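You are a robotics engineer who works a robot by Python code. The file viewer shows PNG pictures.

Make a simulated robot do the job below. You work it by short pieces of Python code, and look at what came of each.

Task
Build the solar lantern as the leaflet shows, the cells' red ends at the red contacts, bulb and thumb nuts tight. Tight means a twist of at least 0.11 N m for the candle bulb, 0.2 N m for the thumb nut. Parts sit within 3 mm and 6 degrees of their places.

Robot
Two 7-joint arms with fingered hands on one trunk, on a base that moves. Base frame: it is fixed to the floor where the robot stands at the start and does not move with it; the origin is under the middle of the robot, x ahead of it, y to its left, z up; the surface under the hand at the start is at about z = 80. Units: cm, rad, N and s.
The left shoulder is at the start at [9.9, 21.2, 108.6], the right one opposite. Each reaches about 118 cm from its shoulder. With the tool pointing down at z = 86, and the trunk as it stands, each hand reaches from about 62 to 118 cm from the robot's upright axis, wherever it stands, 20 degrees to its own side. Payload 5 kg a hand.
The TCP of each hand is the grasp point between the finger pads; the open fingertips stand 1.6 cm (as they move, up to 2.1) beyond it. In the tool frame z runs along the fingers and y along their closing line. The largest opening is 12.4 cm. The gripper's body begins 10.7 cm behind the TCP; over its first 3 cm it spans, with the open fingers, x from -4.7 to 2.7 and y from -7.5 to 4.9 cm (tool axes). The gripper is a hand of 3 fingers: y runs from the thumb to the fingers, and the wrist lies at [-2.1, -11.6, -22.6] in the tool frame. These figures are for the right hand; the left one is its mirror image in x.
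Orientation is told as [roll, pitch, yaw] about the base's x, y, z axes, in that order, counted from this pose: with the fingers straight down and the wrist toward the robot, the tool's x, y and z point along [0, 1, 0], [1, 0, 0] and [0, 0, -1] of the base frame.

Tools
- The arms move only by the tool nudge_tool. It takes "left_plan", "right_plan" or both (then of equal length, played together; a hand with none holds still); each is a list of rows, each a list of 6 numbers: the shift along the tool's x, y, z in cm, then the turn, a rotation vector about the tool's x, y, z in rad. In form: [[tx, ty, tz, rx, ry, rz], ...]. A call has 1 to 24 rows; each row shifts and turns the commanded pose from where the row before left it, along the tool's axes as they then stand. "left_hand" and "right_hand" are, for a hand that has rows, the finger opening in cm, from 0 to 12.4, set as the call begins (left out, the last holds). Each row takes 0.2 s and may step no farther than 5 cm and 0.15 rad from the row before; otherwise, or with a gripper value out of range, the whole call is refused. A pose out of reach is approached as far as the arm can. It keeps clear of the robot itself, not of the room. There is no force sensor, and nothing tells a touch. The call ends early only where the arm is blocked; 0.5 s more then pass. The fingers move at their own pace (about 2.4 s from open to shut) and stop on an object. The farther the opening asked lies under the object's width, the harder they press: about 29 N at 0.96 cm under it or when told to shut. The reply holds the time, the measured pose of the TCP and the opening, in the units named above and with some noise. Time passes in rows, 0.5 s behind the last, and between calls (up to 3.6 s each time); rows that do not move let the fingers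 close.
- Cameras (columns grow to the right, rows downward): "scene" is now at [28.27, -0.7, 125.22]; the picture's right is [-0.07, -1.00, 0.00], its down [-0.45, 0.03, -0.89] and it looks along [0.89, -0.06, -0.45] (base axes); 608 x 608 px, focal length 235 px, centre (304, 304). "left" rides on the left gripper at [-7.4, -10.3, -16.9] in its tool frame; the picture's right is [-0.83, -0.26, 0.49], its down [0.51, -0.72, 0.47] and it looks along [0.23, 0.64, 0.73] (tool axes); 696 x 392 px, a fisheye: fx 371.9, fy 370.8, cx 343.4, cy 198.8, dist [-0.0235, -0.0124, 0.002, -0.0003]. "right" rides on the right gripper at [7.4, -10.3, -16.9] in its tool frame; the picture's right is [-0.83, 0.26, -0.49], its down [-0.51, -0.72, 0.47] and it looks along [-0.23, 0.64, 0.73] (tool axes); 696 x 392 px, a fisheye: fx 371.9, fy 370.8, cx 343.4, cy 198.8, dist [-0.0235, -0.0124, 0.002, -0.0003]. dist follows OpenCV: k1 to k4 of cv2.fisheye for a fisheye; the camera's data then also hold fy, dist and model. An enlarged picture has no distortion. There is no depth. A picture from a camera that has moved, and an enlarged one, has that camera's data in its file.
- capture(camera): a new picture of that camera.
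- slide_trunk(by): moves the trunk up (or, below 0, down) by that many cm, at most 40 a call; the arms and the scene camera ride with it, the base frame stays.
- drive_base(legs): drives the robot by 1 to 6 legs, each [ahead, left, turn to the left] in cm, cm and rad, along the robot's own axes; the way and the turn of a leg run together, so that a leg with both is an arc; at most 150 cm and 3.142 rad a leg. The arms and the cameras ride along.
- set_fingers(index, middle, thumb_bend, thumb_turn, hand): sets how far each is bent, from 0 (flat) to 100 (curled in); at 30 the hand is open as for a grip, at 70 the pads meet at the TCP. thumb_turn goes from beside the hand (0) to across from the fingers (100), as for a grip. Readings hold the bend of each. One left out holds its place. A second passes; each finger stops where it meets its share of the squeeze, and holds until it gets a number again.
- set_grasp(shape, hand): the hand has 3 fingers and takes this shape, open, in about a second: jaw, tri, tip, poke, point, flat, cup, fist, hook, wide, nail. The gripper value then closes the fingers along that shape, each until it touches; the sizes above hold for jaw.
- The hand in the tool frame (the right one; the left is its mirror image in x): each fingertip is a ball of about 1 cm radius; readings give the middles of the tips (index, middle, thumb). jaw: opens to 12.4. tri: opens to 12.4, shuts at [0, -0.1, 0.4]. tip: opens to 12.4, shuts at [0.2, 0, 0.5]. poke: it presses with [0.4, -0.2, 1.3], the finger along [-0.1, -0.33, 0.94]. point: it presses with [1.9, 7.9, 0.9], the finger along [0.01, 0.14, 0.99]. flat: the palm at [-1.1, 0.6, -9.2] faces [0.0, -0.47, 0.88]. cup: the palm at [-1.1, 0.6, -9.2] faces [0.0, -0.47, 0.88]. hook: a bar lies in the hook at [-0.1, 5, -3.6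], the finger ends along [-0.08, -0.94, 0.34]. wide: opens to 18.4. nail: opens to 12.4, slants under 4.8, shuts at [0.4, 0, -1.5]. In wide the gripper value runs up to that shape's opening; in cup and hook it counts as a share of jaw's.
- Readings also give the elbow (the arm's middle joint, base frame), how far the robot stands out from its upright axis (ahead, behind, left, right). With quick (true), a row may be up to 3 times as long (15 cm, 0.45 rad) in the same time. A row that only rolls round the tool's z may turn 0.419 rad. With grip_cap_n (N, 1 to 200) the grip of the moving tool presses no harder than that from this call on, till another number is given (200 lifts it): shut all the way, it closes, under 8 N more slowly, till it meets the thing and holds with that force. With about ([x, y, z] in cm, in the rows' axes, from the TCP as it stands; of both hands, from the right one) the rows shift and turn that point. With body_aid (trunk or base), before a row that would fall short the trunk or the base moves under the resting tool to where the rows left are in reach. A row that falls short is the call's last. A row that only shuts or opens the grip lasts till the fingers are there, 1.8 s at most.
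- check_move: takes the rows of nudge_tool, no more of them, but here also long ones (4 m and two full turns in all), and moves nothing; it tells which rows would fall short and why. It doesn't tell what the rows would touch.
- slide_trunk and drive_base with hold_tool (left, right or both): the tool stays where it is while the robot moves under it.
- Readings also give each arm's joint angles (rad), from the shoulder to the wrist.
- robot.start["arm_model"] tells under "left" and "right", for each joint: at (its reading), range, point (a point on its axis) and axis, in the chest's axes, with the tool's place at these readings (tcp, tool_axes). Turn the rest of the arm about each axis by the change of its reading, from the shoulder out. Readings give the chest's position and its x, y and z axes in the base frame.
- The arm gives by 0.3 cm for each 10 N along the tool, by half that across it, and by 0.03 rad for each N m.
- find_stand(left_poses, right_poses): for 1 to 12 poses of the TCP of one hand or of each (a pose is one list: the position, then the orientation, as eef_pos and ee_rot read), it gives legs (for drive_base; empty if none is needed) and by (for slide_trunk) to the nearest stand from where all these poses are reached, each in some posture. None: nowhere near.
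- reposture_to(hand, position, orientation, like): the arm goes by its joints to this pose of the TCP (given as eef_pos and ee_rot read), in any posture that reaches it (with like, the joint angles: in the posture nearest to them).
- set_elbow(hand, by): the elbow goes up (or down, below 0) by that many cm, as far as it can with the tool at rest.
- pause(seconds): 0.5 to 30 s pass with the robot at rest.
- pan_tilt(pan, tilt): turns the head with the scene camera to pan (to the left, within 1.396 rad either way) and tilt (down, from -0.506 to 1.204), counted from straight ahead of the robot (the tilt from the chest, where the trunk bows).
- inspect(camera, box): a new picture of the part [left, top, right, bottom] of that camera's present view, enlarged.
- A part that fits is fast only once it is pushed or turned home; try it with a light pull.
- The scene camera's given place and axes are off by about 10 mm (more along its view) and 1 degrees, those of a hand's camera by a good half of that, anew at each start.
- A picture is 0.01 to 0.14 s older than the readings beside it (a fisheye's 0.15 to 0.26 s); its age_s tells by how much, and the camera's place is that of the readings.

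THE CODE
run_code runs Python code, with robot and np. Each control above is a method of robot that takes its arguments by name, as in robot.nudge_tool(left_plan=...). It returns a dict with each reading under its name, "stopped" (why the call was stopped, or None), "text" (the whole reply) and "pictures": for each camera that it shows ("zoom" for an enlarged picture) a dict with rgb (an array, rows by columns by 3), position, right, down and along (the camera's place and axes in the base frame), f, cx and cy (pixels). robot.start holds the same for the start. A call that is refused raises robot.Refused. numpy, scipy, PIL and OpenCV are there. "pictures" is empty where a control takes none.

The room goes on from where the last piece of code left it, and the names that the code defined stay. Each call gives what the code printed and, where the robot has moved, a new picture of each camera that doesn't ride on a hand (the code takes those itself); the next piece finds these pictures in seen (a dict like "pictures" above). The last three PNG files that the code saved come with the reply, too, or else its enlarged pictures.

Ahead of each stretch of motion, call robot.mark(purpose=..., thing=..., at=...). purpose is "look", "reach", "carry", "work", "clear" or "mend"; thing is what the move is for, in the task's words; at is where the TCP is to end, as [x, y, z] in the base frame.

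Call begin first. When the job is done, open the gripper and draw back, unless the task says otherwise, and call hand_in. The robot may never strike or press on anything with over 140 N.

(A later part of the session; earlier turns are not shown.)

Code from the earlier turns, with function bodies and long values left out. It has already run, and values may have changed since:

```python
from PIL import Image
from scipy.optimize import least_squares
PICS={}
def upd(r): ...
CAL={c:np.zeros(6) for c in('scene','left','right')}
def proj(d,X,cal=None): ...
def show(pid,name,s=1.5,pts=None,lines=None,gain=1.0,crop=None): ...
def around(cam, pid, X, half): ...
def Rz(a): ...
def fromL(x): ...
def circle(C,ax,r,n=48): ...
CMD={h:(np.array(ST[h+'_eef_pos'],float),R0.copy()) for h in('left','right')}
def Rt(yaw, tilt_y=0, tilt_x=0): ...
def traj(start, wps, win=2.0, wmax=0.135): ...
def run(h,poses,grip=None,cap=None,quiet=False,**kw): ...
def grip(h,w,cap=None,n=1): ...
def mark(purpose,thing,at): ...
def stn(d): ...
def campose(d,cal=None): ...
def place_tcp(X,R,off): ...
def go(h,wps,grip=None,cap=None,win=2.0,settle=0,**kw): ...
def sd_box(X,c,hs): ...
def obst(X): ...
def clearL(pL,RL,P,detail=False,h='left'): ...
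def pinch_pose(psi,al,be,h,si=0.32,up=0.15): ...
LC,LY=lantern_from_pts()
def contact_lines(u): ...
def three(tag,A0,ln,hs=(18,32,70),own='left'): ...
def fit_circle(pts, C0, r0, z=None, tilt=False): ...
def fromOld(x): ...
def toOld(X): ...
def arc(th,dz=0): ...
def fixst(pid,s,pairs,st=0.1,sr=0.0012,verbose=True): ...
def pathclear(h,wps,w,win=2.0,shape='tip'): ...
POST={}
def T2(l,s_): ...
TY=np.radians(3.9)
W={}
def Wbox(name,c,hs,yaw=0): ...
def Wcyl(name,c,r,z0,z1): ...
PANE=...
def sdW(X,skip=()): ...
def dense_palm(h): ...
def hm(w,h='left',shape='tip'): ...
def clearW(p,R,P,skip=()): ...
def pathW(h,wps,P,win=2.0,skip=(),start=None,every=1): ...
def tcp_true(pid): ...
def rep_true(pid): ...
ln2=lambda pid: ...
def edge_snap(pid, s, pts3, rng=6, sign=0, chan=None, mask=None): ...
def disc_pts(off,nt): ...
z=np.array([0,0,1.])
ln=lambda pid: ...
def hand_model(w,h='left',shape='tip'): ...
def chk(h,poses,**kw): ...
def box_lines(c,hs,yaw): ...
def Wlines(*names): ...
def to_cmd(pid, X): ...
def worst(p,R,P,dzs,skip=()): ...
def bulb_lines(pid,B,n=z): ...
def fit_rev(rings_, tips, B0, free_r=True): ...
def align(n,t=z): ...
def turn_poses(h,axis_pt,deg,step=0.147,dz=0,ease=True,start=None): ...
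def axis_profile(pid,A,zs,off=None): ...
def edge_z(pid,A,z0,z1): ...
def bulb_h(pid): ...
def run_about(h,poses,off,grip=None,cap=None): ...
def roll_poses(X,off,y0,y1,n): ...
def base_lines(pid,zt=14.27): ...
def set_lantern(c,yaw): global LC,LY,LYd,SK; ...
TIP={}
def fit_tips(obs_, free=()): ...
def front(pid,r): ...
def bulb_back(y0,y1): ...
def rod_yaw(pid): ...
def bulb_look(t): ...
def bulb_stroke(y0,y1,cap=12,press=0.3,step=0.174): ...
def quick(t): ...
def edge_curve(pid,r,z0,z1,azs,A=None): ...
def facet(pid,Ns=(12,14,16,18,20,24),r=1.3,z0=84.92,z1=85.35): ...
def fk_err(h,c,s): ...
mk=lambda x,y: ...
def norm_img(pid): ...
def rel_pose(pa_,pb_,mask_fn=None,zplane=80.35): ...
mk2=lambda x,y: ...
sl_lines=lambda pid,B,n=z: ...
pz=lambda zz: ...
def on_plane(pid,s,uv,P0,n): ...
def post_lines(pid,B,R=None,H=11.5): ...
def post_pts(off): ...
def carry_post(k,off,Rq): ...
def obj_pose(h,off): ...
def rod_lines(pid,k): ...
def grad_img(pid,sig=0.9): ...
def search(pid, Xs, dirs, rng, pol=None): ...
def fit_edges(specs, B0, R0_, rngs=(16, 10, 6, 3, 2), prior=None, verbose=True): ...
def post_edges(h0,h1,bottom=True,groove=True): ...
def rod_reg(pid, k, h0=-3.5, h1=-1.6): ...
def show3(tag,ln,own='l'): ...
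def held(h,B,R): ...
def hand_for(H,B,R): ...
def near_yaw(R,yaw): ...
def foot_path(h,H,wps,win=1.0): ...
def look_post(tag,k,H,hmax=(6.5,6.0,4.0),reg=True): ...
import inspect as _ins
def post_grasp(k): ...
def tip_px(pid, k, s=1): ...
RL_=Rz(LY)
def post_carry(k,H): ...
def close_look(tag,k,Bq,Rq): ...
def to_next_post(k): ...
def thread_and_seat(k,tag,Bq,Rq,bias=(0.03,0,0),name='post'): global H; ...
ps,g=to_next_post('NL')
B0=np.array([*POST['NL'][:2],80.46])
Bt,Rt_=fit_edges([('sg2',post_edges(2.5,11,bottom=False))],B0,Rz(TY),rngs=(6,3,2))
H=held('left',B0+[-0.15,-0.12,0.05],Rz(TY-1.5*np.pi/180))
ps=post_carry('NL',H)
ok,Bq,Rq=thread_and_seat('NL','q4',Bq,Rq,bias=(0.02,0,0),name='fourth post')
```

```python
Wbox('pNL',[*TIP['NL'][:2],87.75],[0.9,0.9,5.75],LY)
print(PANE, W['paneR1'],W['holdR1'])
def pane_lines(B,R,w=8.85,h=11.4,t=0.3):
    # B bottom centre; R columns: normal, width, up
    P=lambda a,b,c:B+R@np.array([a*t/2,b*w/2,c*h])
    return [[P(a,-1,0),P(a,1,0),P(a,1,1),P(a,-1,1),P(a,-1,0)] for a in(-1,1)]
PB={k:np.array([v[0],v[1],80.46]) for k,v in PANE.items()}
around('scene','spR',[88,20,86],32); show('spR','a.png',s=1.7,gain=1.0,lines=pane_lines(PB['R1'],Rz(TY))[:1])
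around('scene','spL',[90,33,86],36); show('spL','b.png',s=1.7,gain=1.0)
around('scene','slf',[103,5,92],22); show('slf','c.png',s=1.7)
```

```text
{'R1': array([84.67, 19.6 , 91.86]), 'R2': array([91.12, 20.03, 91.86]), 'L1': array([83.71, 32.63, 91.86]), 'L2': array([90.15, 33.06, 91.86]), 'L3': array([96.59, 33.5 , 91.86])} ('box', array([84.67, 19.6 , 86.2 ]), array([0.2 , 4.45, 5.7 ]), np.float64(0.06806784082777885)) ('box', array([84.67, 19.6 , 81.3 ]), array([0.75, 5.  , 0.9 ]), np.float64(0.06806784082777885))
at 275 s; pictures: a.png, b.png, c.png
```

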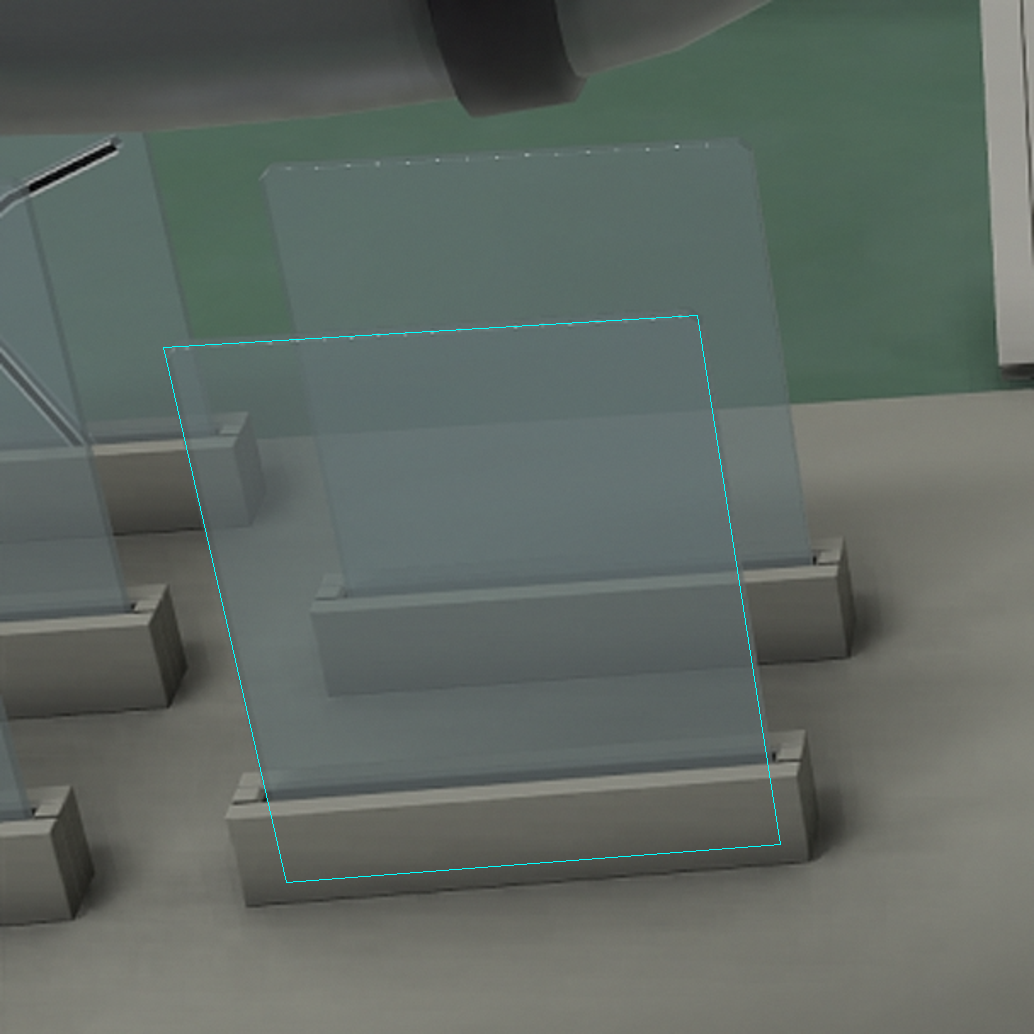

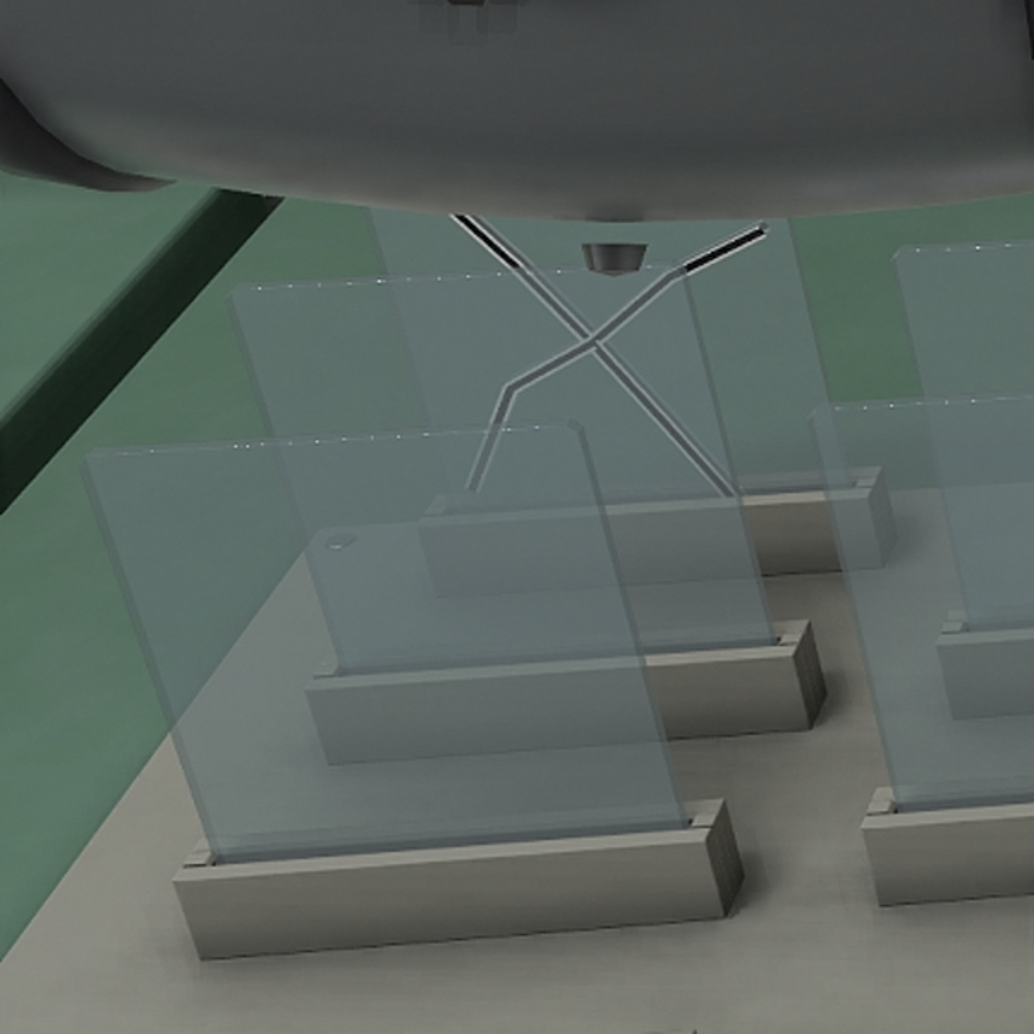

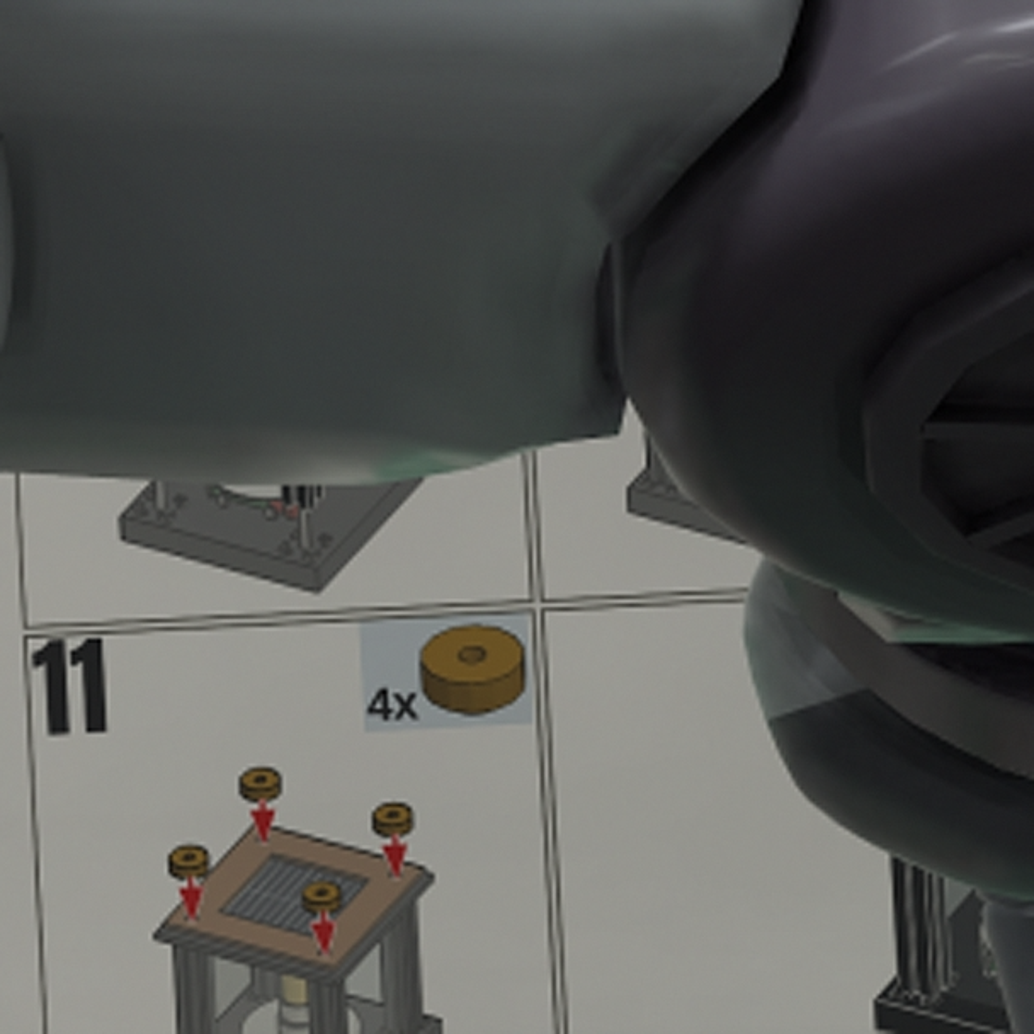

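```python
p,Rh=CMD['left']
mark('clear','fourth post',p+[0,0,8])
run('left',[CMD['left']],grip=3.2,quiet=True)
go('left',[(p+[0,0,2.5],None,1.8),(p+[0,0,7],None,3.5),(p+[0,2.5,9.5],Rt(10,-8),3.5)],win=1.0)
upd(robot.set_grasp(shape='jaw',hand='left'))
Rj=Rt(np.degrees(TY)); JP=np.array([0.15,0.03,0.45])
def pane_grasp(k): return place_tcp([PANE[k][0],PANE[k][1],91.86-1.5],Rj,JP)
g=pane_grasp('R1')
wps=[(g+[-1,-5,8.5],Rj,3.6),(g+[0,0,4.3],None,2.5)]
mark('reach','first pane',g)
P=hm(6.0,shape='jaw'); ps=traj(CMD['left'],wps); print(len(ps),[min(v[0] for v in clearW(p,R,P).values()) for p,R in ps])
print(worst(g,Rj,hm(2.6,shape='jaw'),[0,1,2,3,4]))
go('left',wps,grip=2.6,settle=2)
B0=PB['R1']
for cam,hf,nm,s in(('scene',32,'a.png',1.7),('left',150,'c.png',1.5),('right',50,'b.png',1.5)):
    around(cam,cam[0]+'g5',B0+[0,0,7],hf); show(cam[0]+'g5',nm,s=s,gain=1.0,lines=pane_lines(B0,Rz(TY)))
```

```text
left t 278.2 pos [ 76.08  -4.05 101.62] err [-0.032  0.025 -0.025] rot err(deg) [ 0.065 -0.163  0.027] w 3.43 stopped None
11 [5.28, 5.86, 6.8, 8.75, 8.25, 6.72, 6.08, 5.31, 4.07, 2.98, 2.63]
[('itip', (1.07, 'paneR1')), ('mid', (1.07, 'paneR1')), ('ttip', (1.08, 'paneR1'))]
left t 282.4 pos [84.65 19.62 94.98] err [-0.     0.172 -0.13 ] rot err(deg) [-0.034 -0.347  0.053] w 2.65 stopped None
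at 282 s; pictures: scene, a.png, c.png, b.png
```

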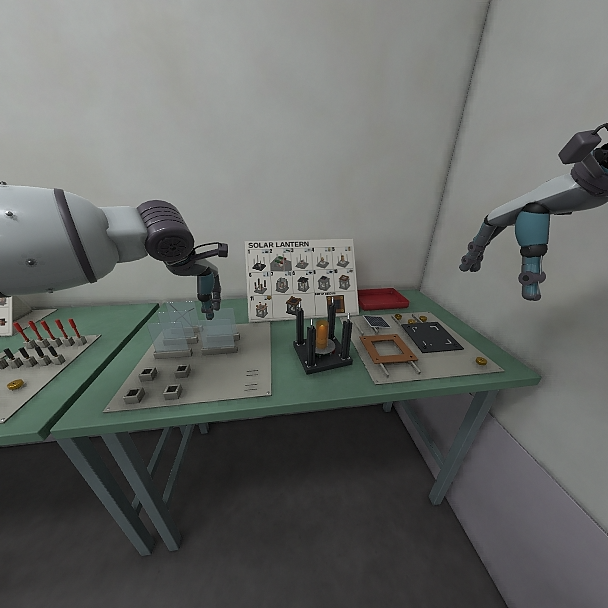

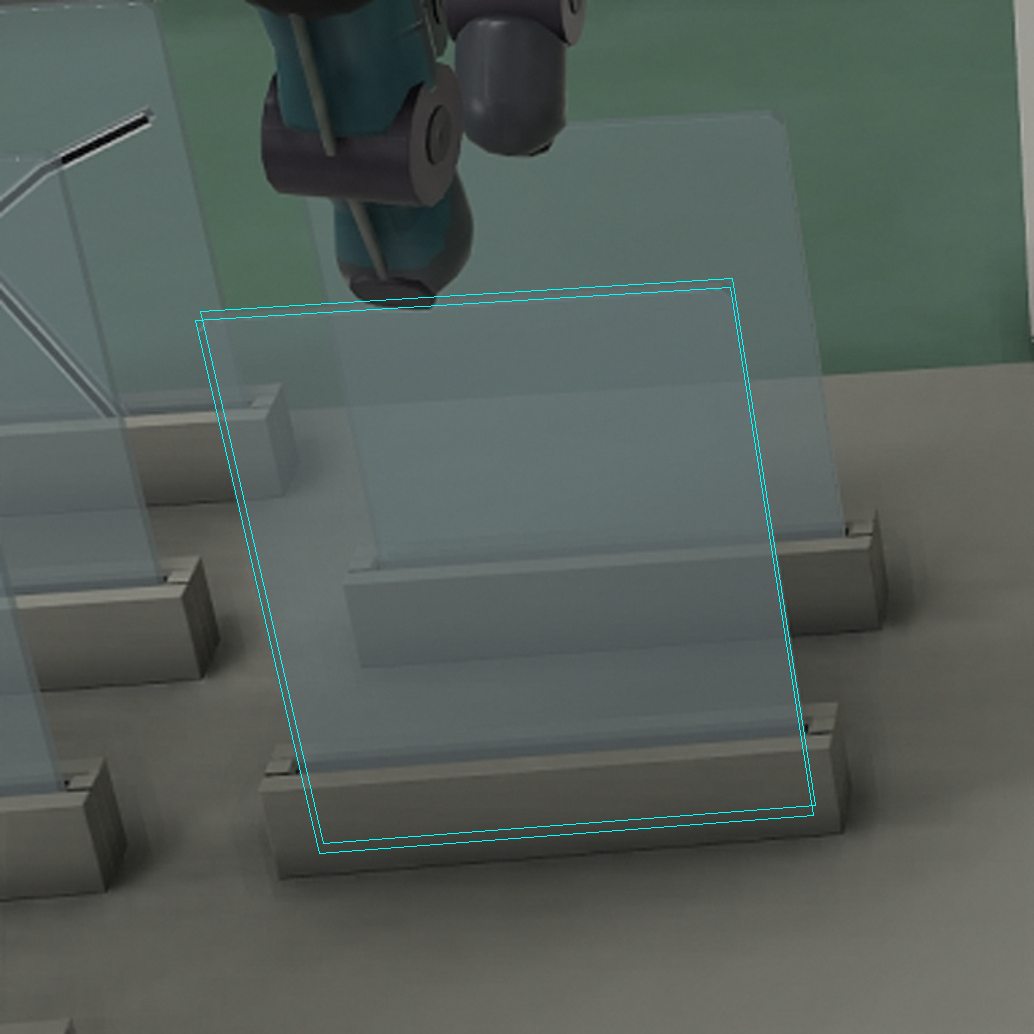

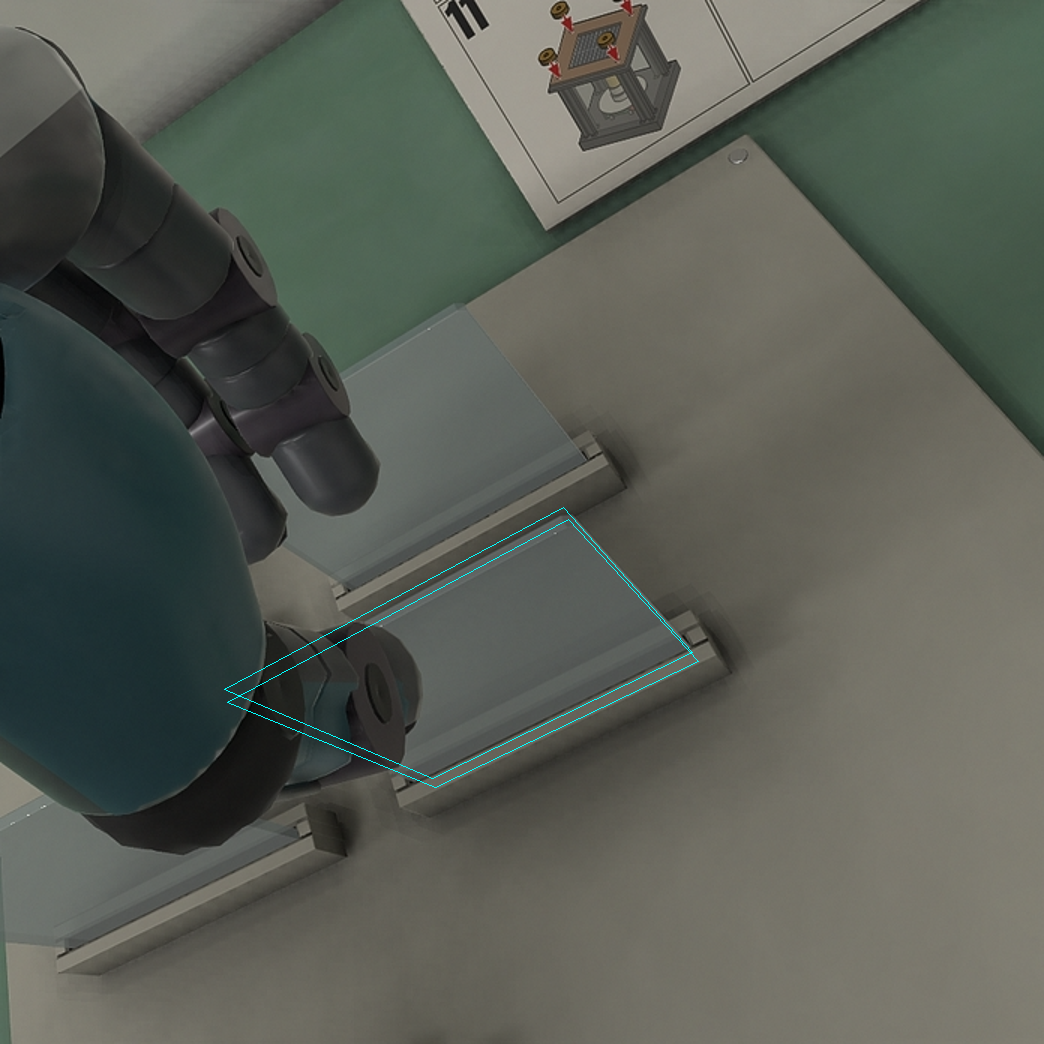

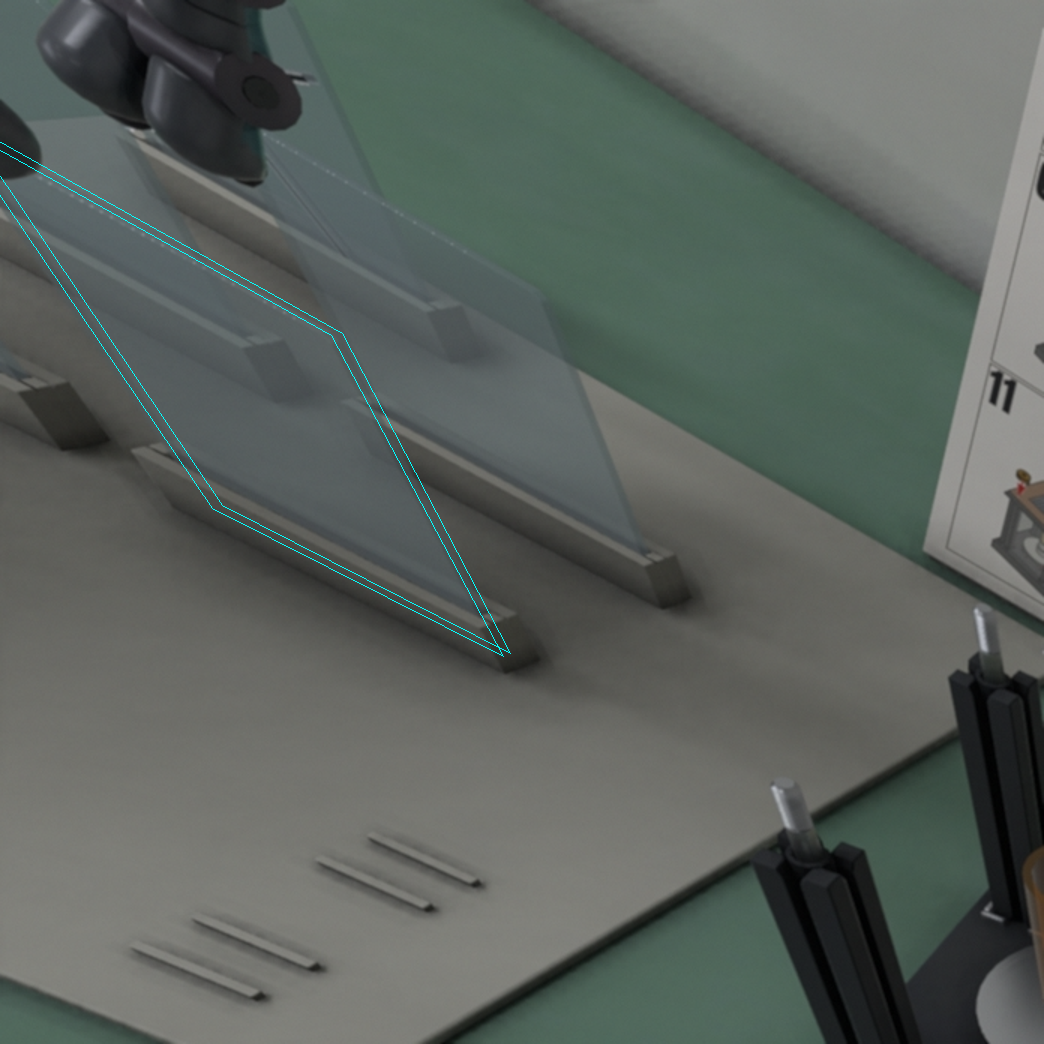

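```python
for k in PANE: PANE[k]=PANE[k]+[-0.13,0,0]; PB[k]=PB[k]+[-0.1,0,0]
g=pane_grasp('R1'); B0=PB['R1']
go('left',[(g+[0,0,1.0],None,1.8),(g,None,1.0)],win=1.0)
grip('left',0,cap=14,n=1)
for cam,hf,nm,s in(('scene',32,'a.png',1.7),('left',150,'c.png',1.5)):
    around(cam,cam[0]+'g5',B0+[0,0,7],hf); show(cam[0]+'g5',nm,s=s,gain=1.0,lines=pane_lines(B0,Rz(TY)))
around('scene','sL',fromL([0,0,7]),42); show('sL','b.png',s=1.7,gain=1.4,lines=base_lines('sL')+sum([post_lines('sL',TIP[k]*[1,1,0]+[0,0,82],RL_) for k in TIP],[]))
```

```text
left t 283.7 pos [84.49 19.51 90.58] err [-0.03   0.062 -0.23 ] rot err(deg) [-0.034 -0.347  0.053] w 2.65 stopped None
left t 285.5 pos [84.45 19.74 90.68] err [-0.07   0.292 -0.13 ] rot err(deg) [ 0.012 -0.171 -0.061] w 0.06 stopped None
  tips [[-0.93, 0.78, 0.4], [1.63, 0.92, 0.52], [0.01, -1.1, 0.23]] bend [70.0, 70.0, 70.0, 100.0]
at 286 s; pictures: scene, a.png, c.png, b.png
```

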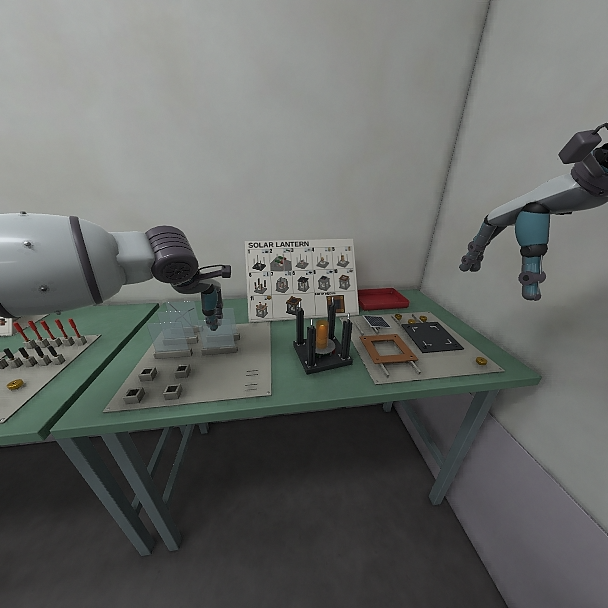

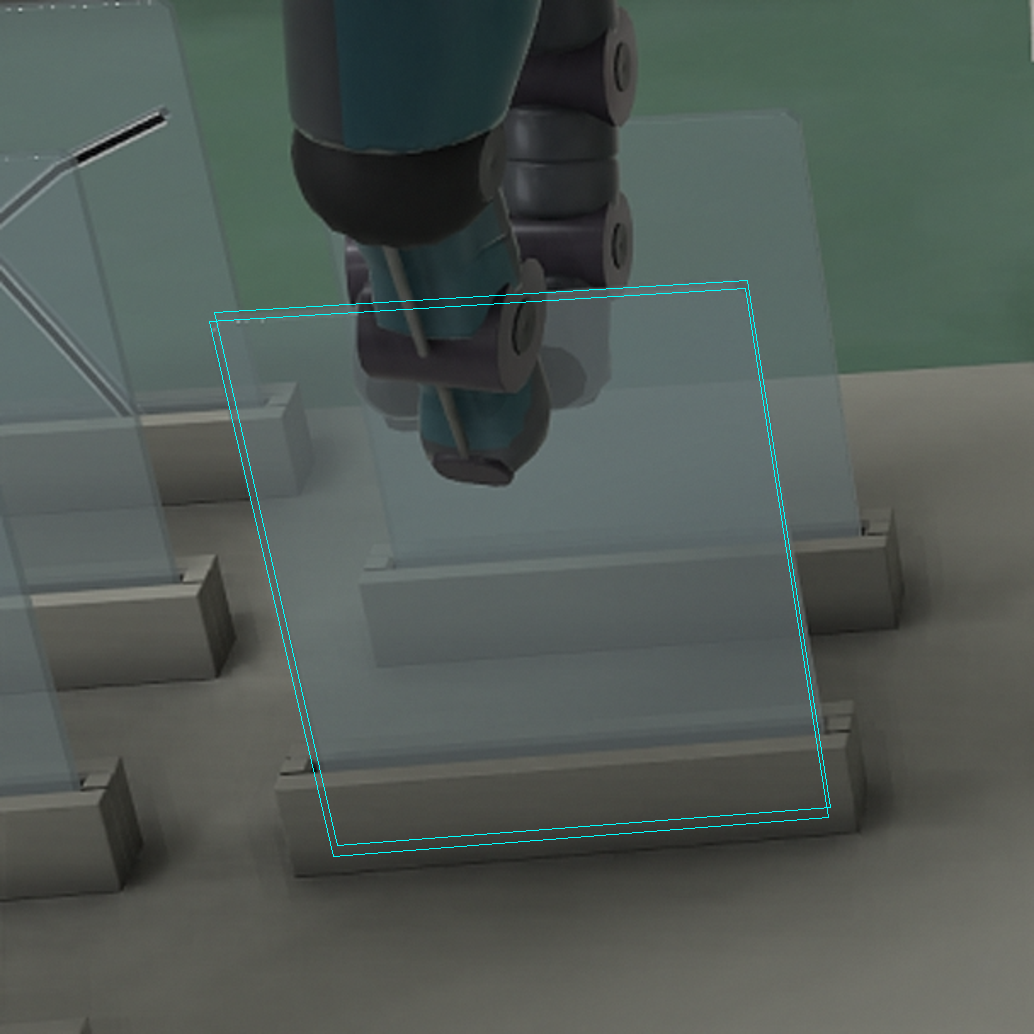

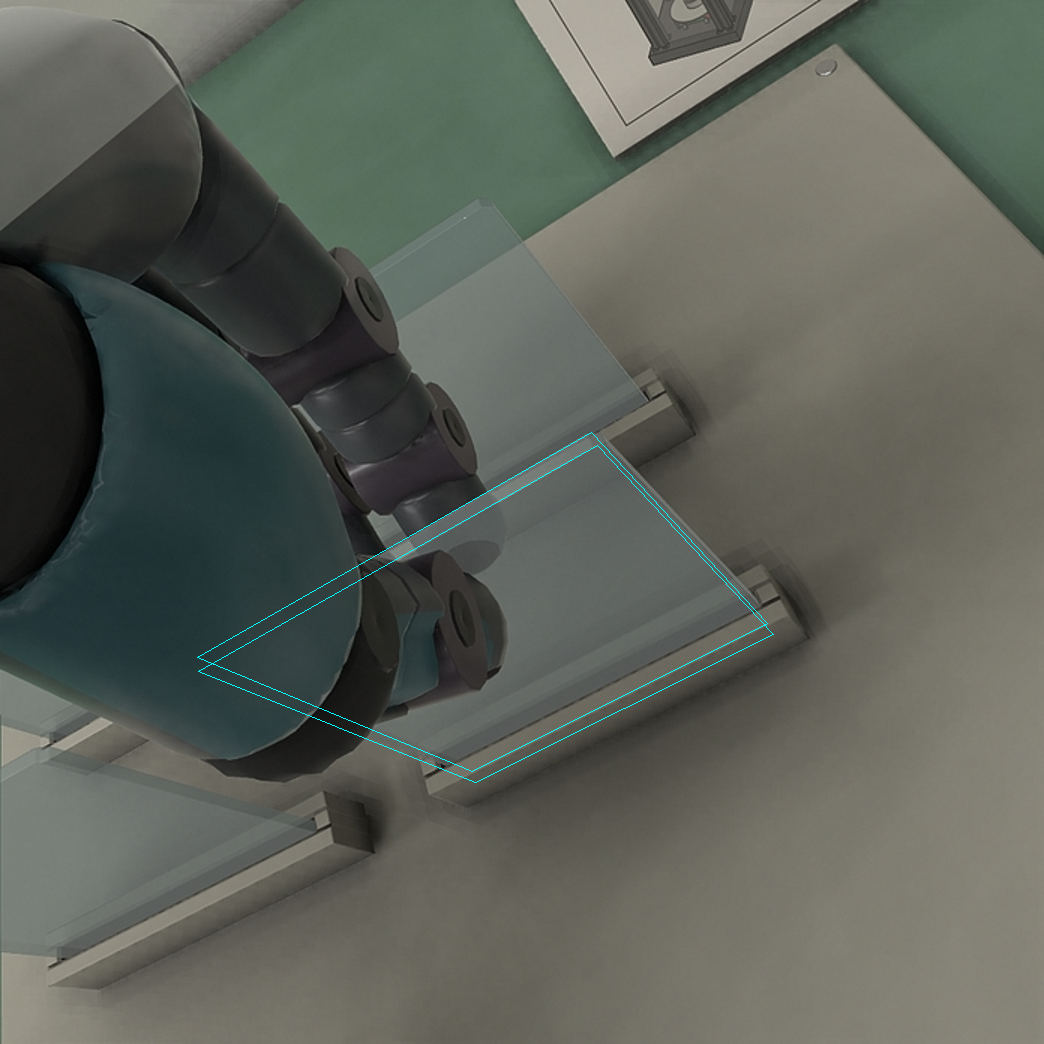

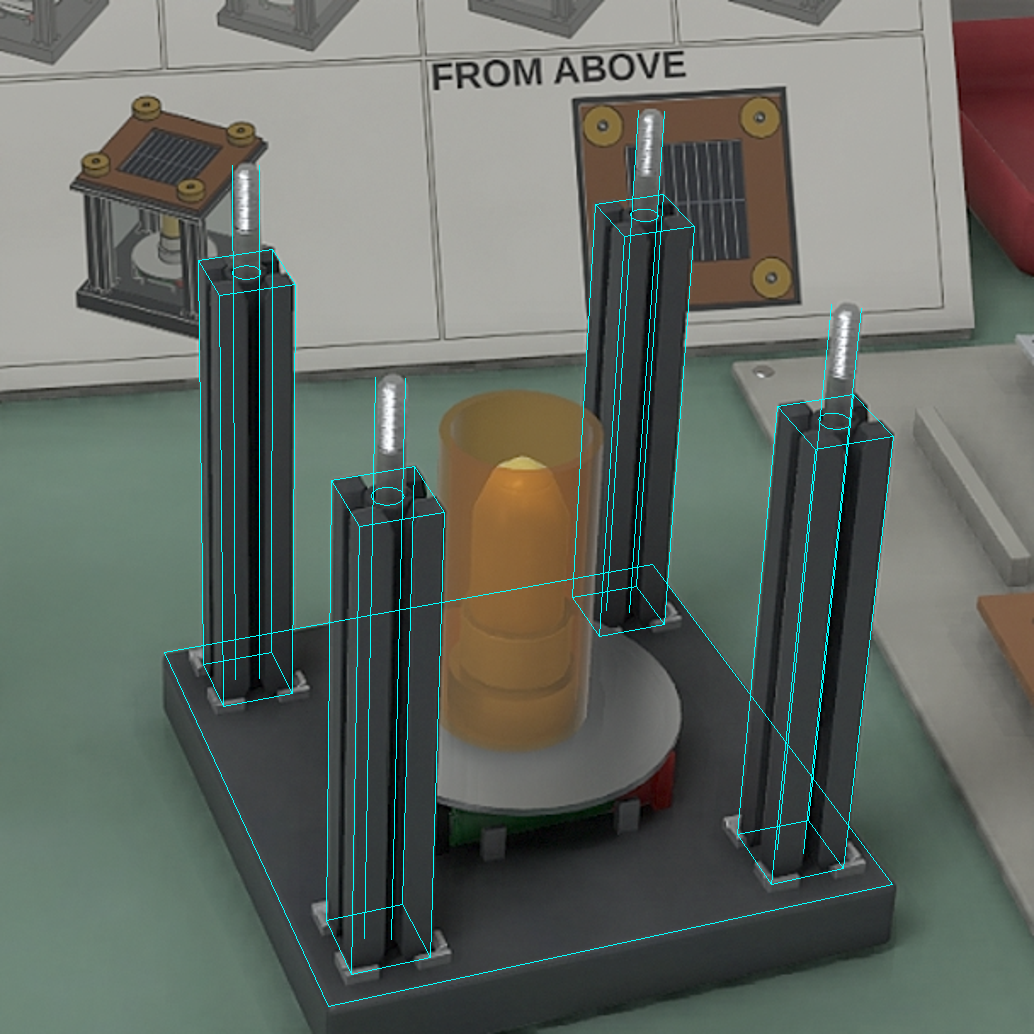

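```python
W.pop('paneR1')
H=held('left',B0+[-0.05,0,0],Rz(TY))
SIDE={'F':(np.array([5.,0,0]),0,('FL','FR')),'N':(np.array([-5.,0,0]),0,('NL','NR')),'L':(np.array([0,5.,0]),-90,('FL','NL')),'R':(np.array([0,-5.,0]),-90,('FR','NR'))}
def slot(s,h): return fromL(SIDE[s][0]+[0,0,h]),Rz(LY+np.radians(SIDE[s][1]))
def pane_pts(H): return np.array([H[0]+H[1]@np.array([0,b,c]) for b in np.linspace(-4.42,4.42,13) for c in np.arange(0,11.5,0.6)])
def path_clear(ps,H,skip=('hold',),w=0.3):
    P=hm(w,shape='jaw'); P['pane']=pane_pts(H); out=[]
    for p,R in ps:
        d=clearW(p,R,P,skip); k=min(d,key=lambda k:d[k][0]); out.append((d[k][0],k,d[k][1]))
    print(len(ps),out)
A,RA=slot('F',14.26+0.6); B=CMD['left'][0]+CMD['left'][1]@H[0]
wps=[(B+[0,0,2.6],None,1.3),(B+[0,-1,8],None,3.6),(np.r_[B[0]+0.5,12,96.0],None,4.6),(np.r_[A[0]-1,3,98.6],None,4.6),(A+[0,1.5,1.6],RA,4.2),(A+[0,0,1.0],None,2),(A,None,0.9)]
ps=foot_path('left',H,wps,2.0); path_clear(ps,H)
mark('carry','first pane to far side',ps[-1][0])
run('left',ps+[ps[-1]]*2)
def pane_shots(tag,B,hs=(40,70,150)):
    for cam,hf in zip(('scene','right','left'),hs): around(cam,cam[0]+tag,B+[0,0,2.0],hf)
pane_shots('n1',A)
for c,nm,s in zip('srl',('a.png','b.png','c.png'),(1.7,1.5,1.5)): show(c+'n1',nm,s=s)
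```

```text
15 [(3.27, 'iprox', 'paneR2'), (3.6, 'iprox', 'paneR2'), (4.3, 'pane', 'paneL1'), (4.76, 'pane', 'paneL1'), (6.23, 'pane', 'paneL1'), (6.49, 'pane', 'paneR2'), (7.28, 'pane', 'paneR2'), (7.84, 'pane', 'rodFL'), (4.14, 'pane', 'rodFL'), (2.35, 'pane', 'rodFL'), (2.3, 'pane', 'rodFL'), (1.99, 'pane', 'rodFL'), (1.38, 'pane', 'rodFL'), (0.82, 'pane', 'rodFL'), (0.63, 'pane', 'rodFL')]
left t 289.0 pos [ 86.99  -9.37 107.08] err [ 0.054  0.059 -0.13 ] rot err(deg) [ 0.068 -0.278 -0.04 ] w 0.0 stopped None
at 289 s; pictures: scene, a.png, b.png, c.png
```

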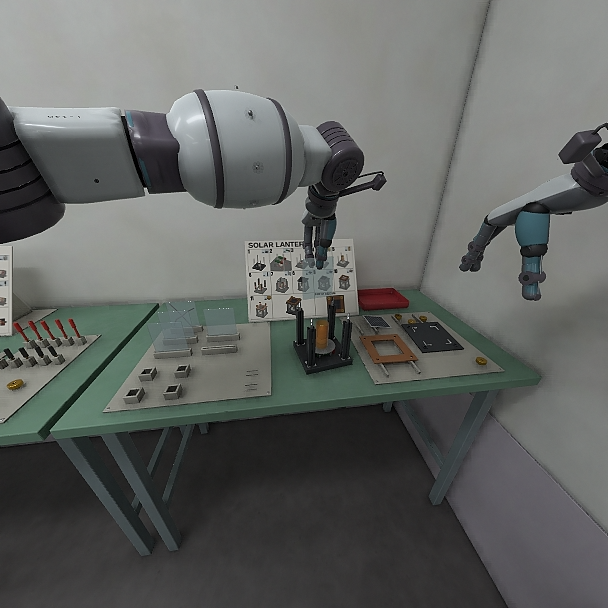

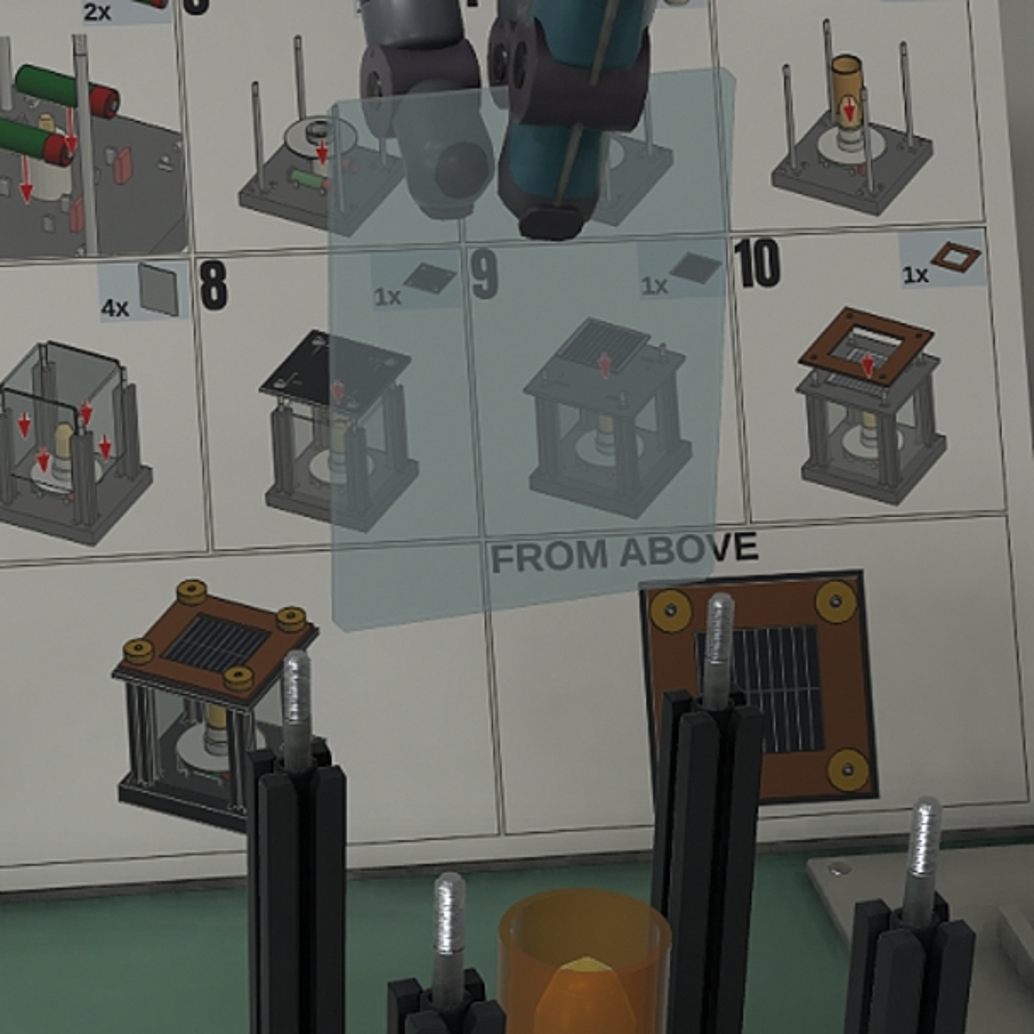

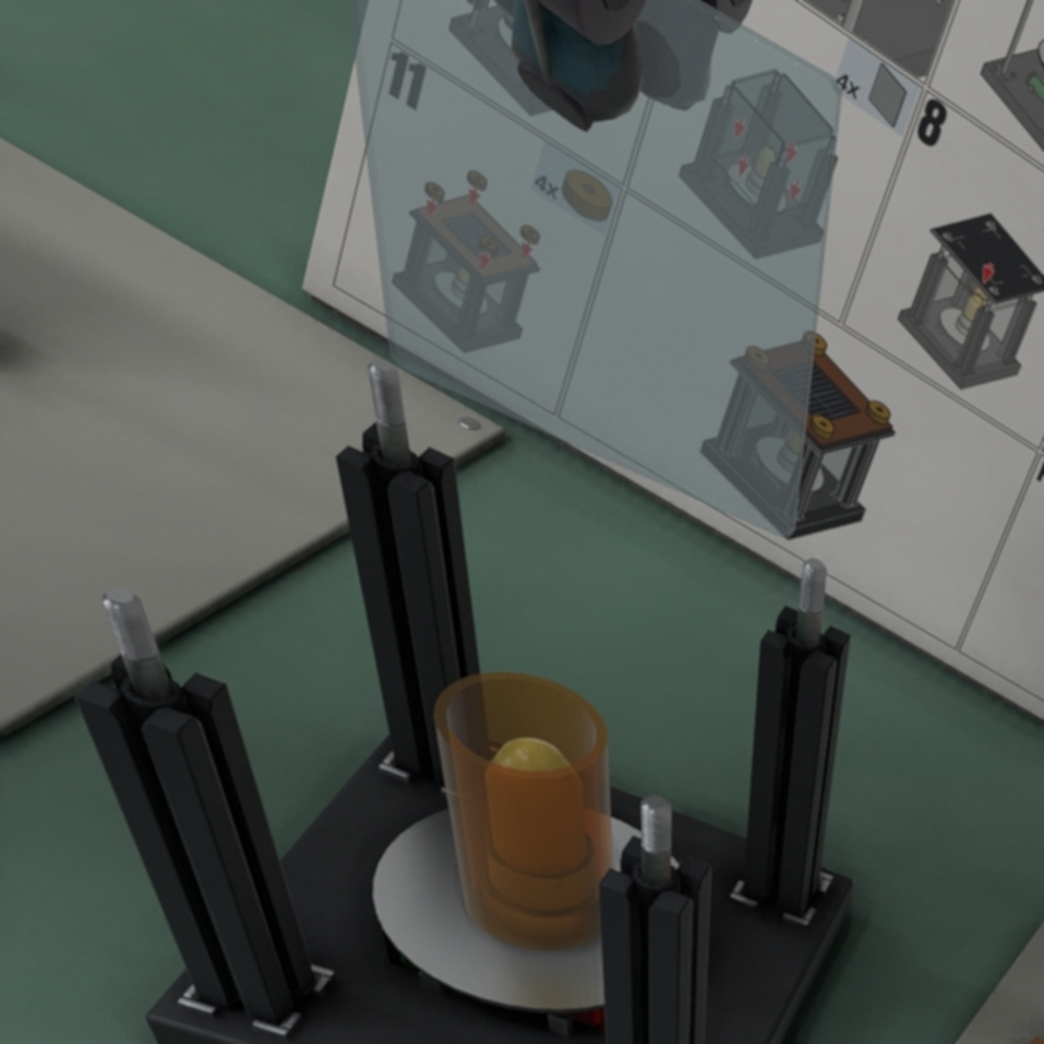

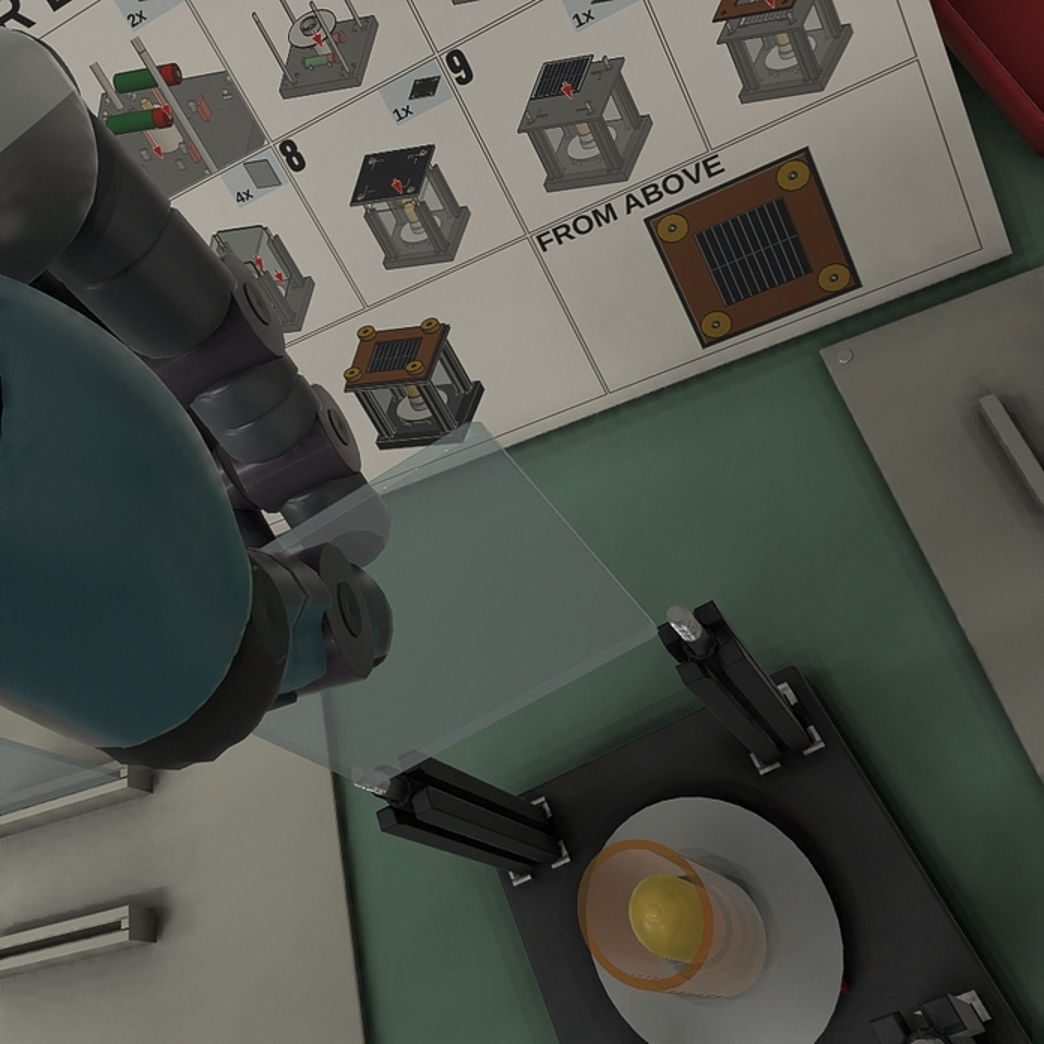

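```python
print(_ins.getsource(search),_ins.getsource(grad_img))
def lantern_edges(pid,ks=('FL','FR','NL','NR'),h0=6.0):
    o=campose(PICS[pid])[0]; X=[];D=[];K=[]
    for k in ks:
        B=TIP[k]*[1,1,0]+[0,0,82.0]; ol=RL_.T@(o-B); vis={(ax,sg):sg*ol[ax]>0.9 for ax in(0,1) for sg in(-1,1)}; segs=[]
        for a in(-1,1):
            for b in(-1,1):
                if vis[(0,a)]!=vis[(1,b)]: segs.append(([a*.9,b*.9,h0],[a*.9,b*.9,11.3],[-a,0,0] if vis[(1,b)] else [0,-b,0],8))
        for (ax,sg),v in vis.items():
            if v: continue
            P=lambda t:[sg*.9,t,11.5] if ax==0 else [t,sg*.9,11.5]; dk=[-sg,0,0] if ax==0 else [0,-sg,0]
            segs+=[(P(s*0.48),P(s*0.8),dk,3) for s in(-1,1)]
        for P0,P1,dk,n in segs:
            P0=np.array(P0,float);P1=np.array(P1,float); X+=list(B+(P0+np.linspace(0,1,n)[:,None]*(P1-P0))@RL_.T); D+=[RL_@(P1-P0)/np.linalg.norm(P1-P0)]*n; K+=[RL_@np.array(dk,float)]*n
    return np.array(X),np.array(D),np.array(K)
def reg_auto(pid,fn=lantern_edges,rngs=(9,5,3,2),st=0.12,sr=0.0015,verbose=True):
    d=PICS[pid]; key=stn(d); CAL[key]=np.zeros(6); Hh,Ww=d['rgb'].shape[:2]
    for rng in rngs:
        X,D,K=fn(pid); q=proj(pid,X); m=(q[:,0]>12)&(q[:,0]<Ww-12)&(q[:,1]>12)&(q[:,1]<Hh-12); X,D,K=X[m],D[m],K[m]
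        u,nn,w=search(pid,X,D,rng,K); m=w>0.012; X,u,nn,w=X[m],u[m],nn[m],np.clip(w[m]/0.05,0,1)
        def f(x):
            return np.r_[w*np.sum((proj(pid,X,{d['cam']:CAL[d['cam']],key:x})-u)*nn,1),x[:3]/st*0.5,x[3:]/sr*0.5]
        q=least_squares(f,CAL[key],loss='cauchy',f_scale=max(0.5,rng/5),x_scale=[st]*3+[sr]*3); CAL[key]=q.x
    if verbose: print('  reg',pid,np.round(q.x[:3],3),np.round(np.degrees(q.x[3:]),2),'n',len(X),'med',np.median(np.abs(q.fun[:-6])).round(2))
def top_lines(pid): return sum([post_lines(pid,TIP[k]*[1,1,0]+[0,0,93.5],RL_,0)[:1]+[circle(TIP[k],z,0.19)] for k in TIP],[])
for c in 'srl': reg_auto(c+'n1')
def blue(pid):
    d=PICS[pid]
    if 'blue' not in d:
        a=d['rgb'].astype(float)/255; d['blue']=a
    return d['blue']
Image.fromarray(np.clip(128+4*(PICS['rn1']['rgb'][...,2].astype(float)-PICS['rn1']['rgb'][...,0]),0,255).astype(np.uint8)).save('a.png')
for c,nm,s in zip('rl',('b.png','c.png'),(1.5,1.5)): show(c+'n1',nm,s=s,gain=1.3,lines=top_lines(c+'n1')+pane_lines(A,RA))
```

```text
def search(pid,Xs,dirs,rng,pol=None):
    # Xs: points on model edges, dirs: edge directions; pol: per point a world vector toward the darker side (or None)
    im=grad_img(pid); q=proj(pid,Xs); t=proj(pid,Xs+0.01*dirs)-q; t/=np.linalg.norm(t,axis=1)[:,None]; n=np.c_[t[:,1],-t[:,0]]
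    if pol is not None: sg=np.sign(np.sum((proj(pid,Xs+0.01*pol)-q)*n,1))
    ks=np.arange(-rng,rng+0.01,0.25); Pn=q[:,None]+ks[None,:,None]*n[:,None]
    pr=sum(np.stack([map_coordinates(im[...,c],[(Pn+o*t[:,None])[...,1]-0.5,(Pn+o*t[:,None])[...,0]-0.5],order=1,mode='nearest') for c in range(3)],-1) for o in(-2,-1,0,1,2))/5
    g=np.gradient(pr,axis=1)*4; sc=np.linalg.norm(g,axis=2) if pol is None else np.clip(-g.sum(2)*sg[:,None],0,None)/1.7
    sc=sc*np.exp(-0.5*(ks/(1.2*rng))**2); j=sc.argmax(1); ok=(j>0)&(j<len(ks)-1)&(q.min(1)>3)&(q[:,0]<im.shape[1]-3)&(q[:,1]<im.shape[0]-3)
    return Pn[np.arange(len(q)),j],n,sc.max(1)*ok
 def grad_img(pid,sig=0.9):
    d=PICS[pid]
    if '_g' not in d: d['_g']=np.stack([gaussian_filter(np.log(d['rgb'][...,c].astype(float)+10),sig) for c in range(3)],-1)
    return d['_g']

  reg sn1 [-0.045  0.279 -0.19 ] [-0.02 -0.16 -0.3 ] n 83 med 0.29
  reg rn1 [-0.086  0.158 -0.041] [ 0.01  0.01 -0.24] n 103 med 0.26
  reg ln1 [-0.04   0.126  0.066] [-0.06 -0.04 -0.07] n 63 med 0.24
at 289 s; pictures: a.png, b.png, c.png
```

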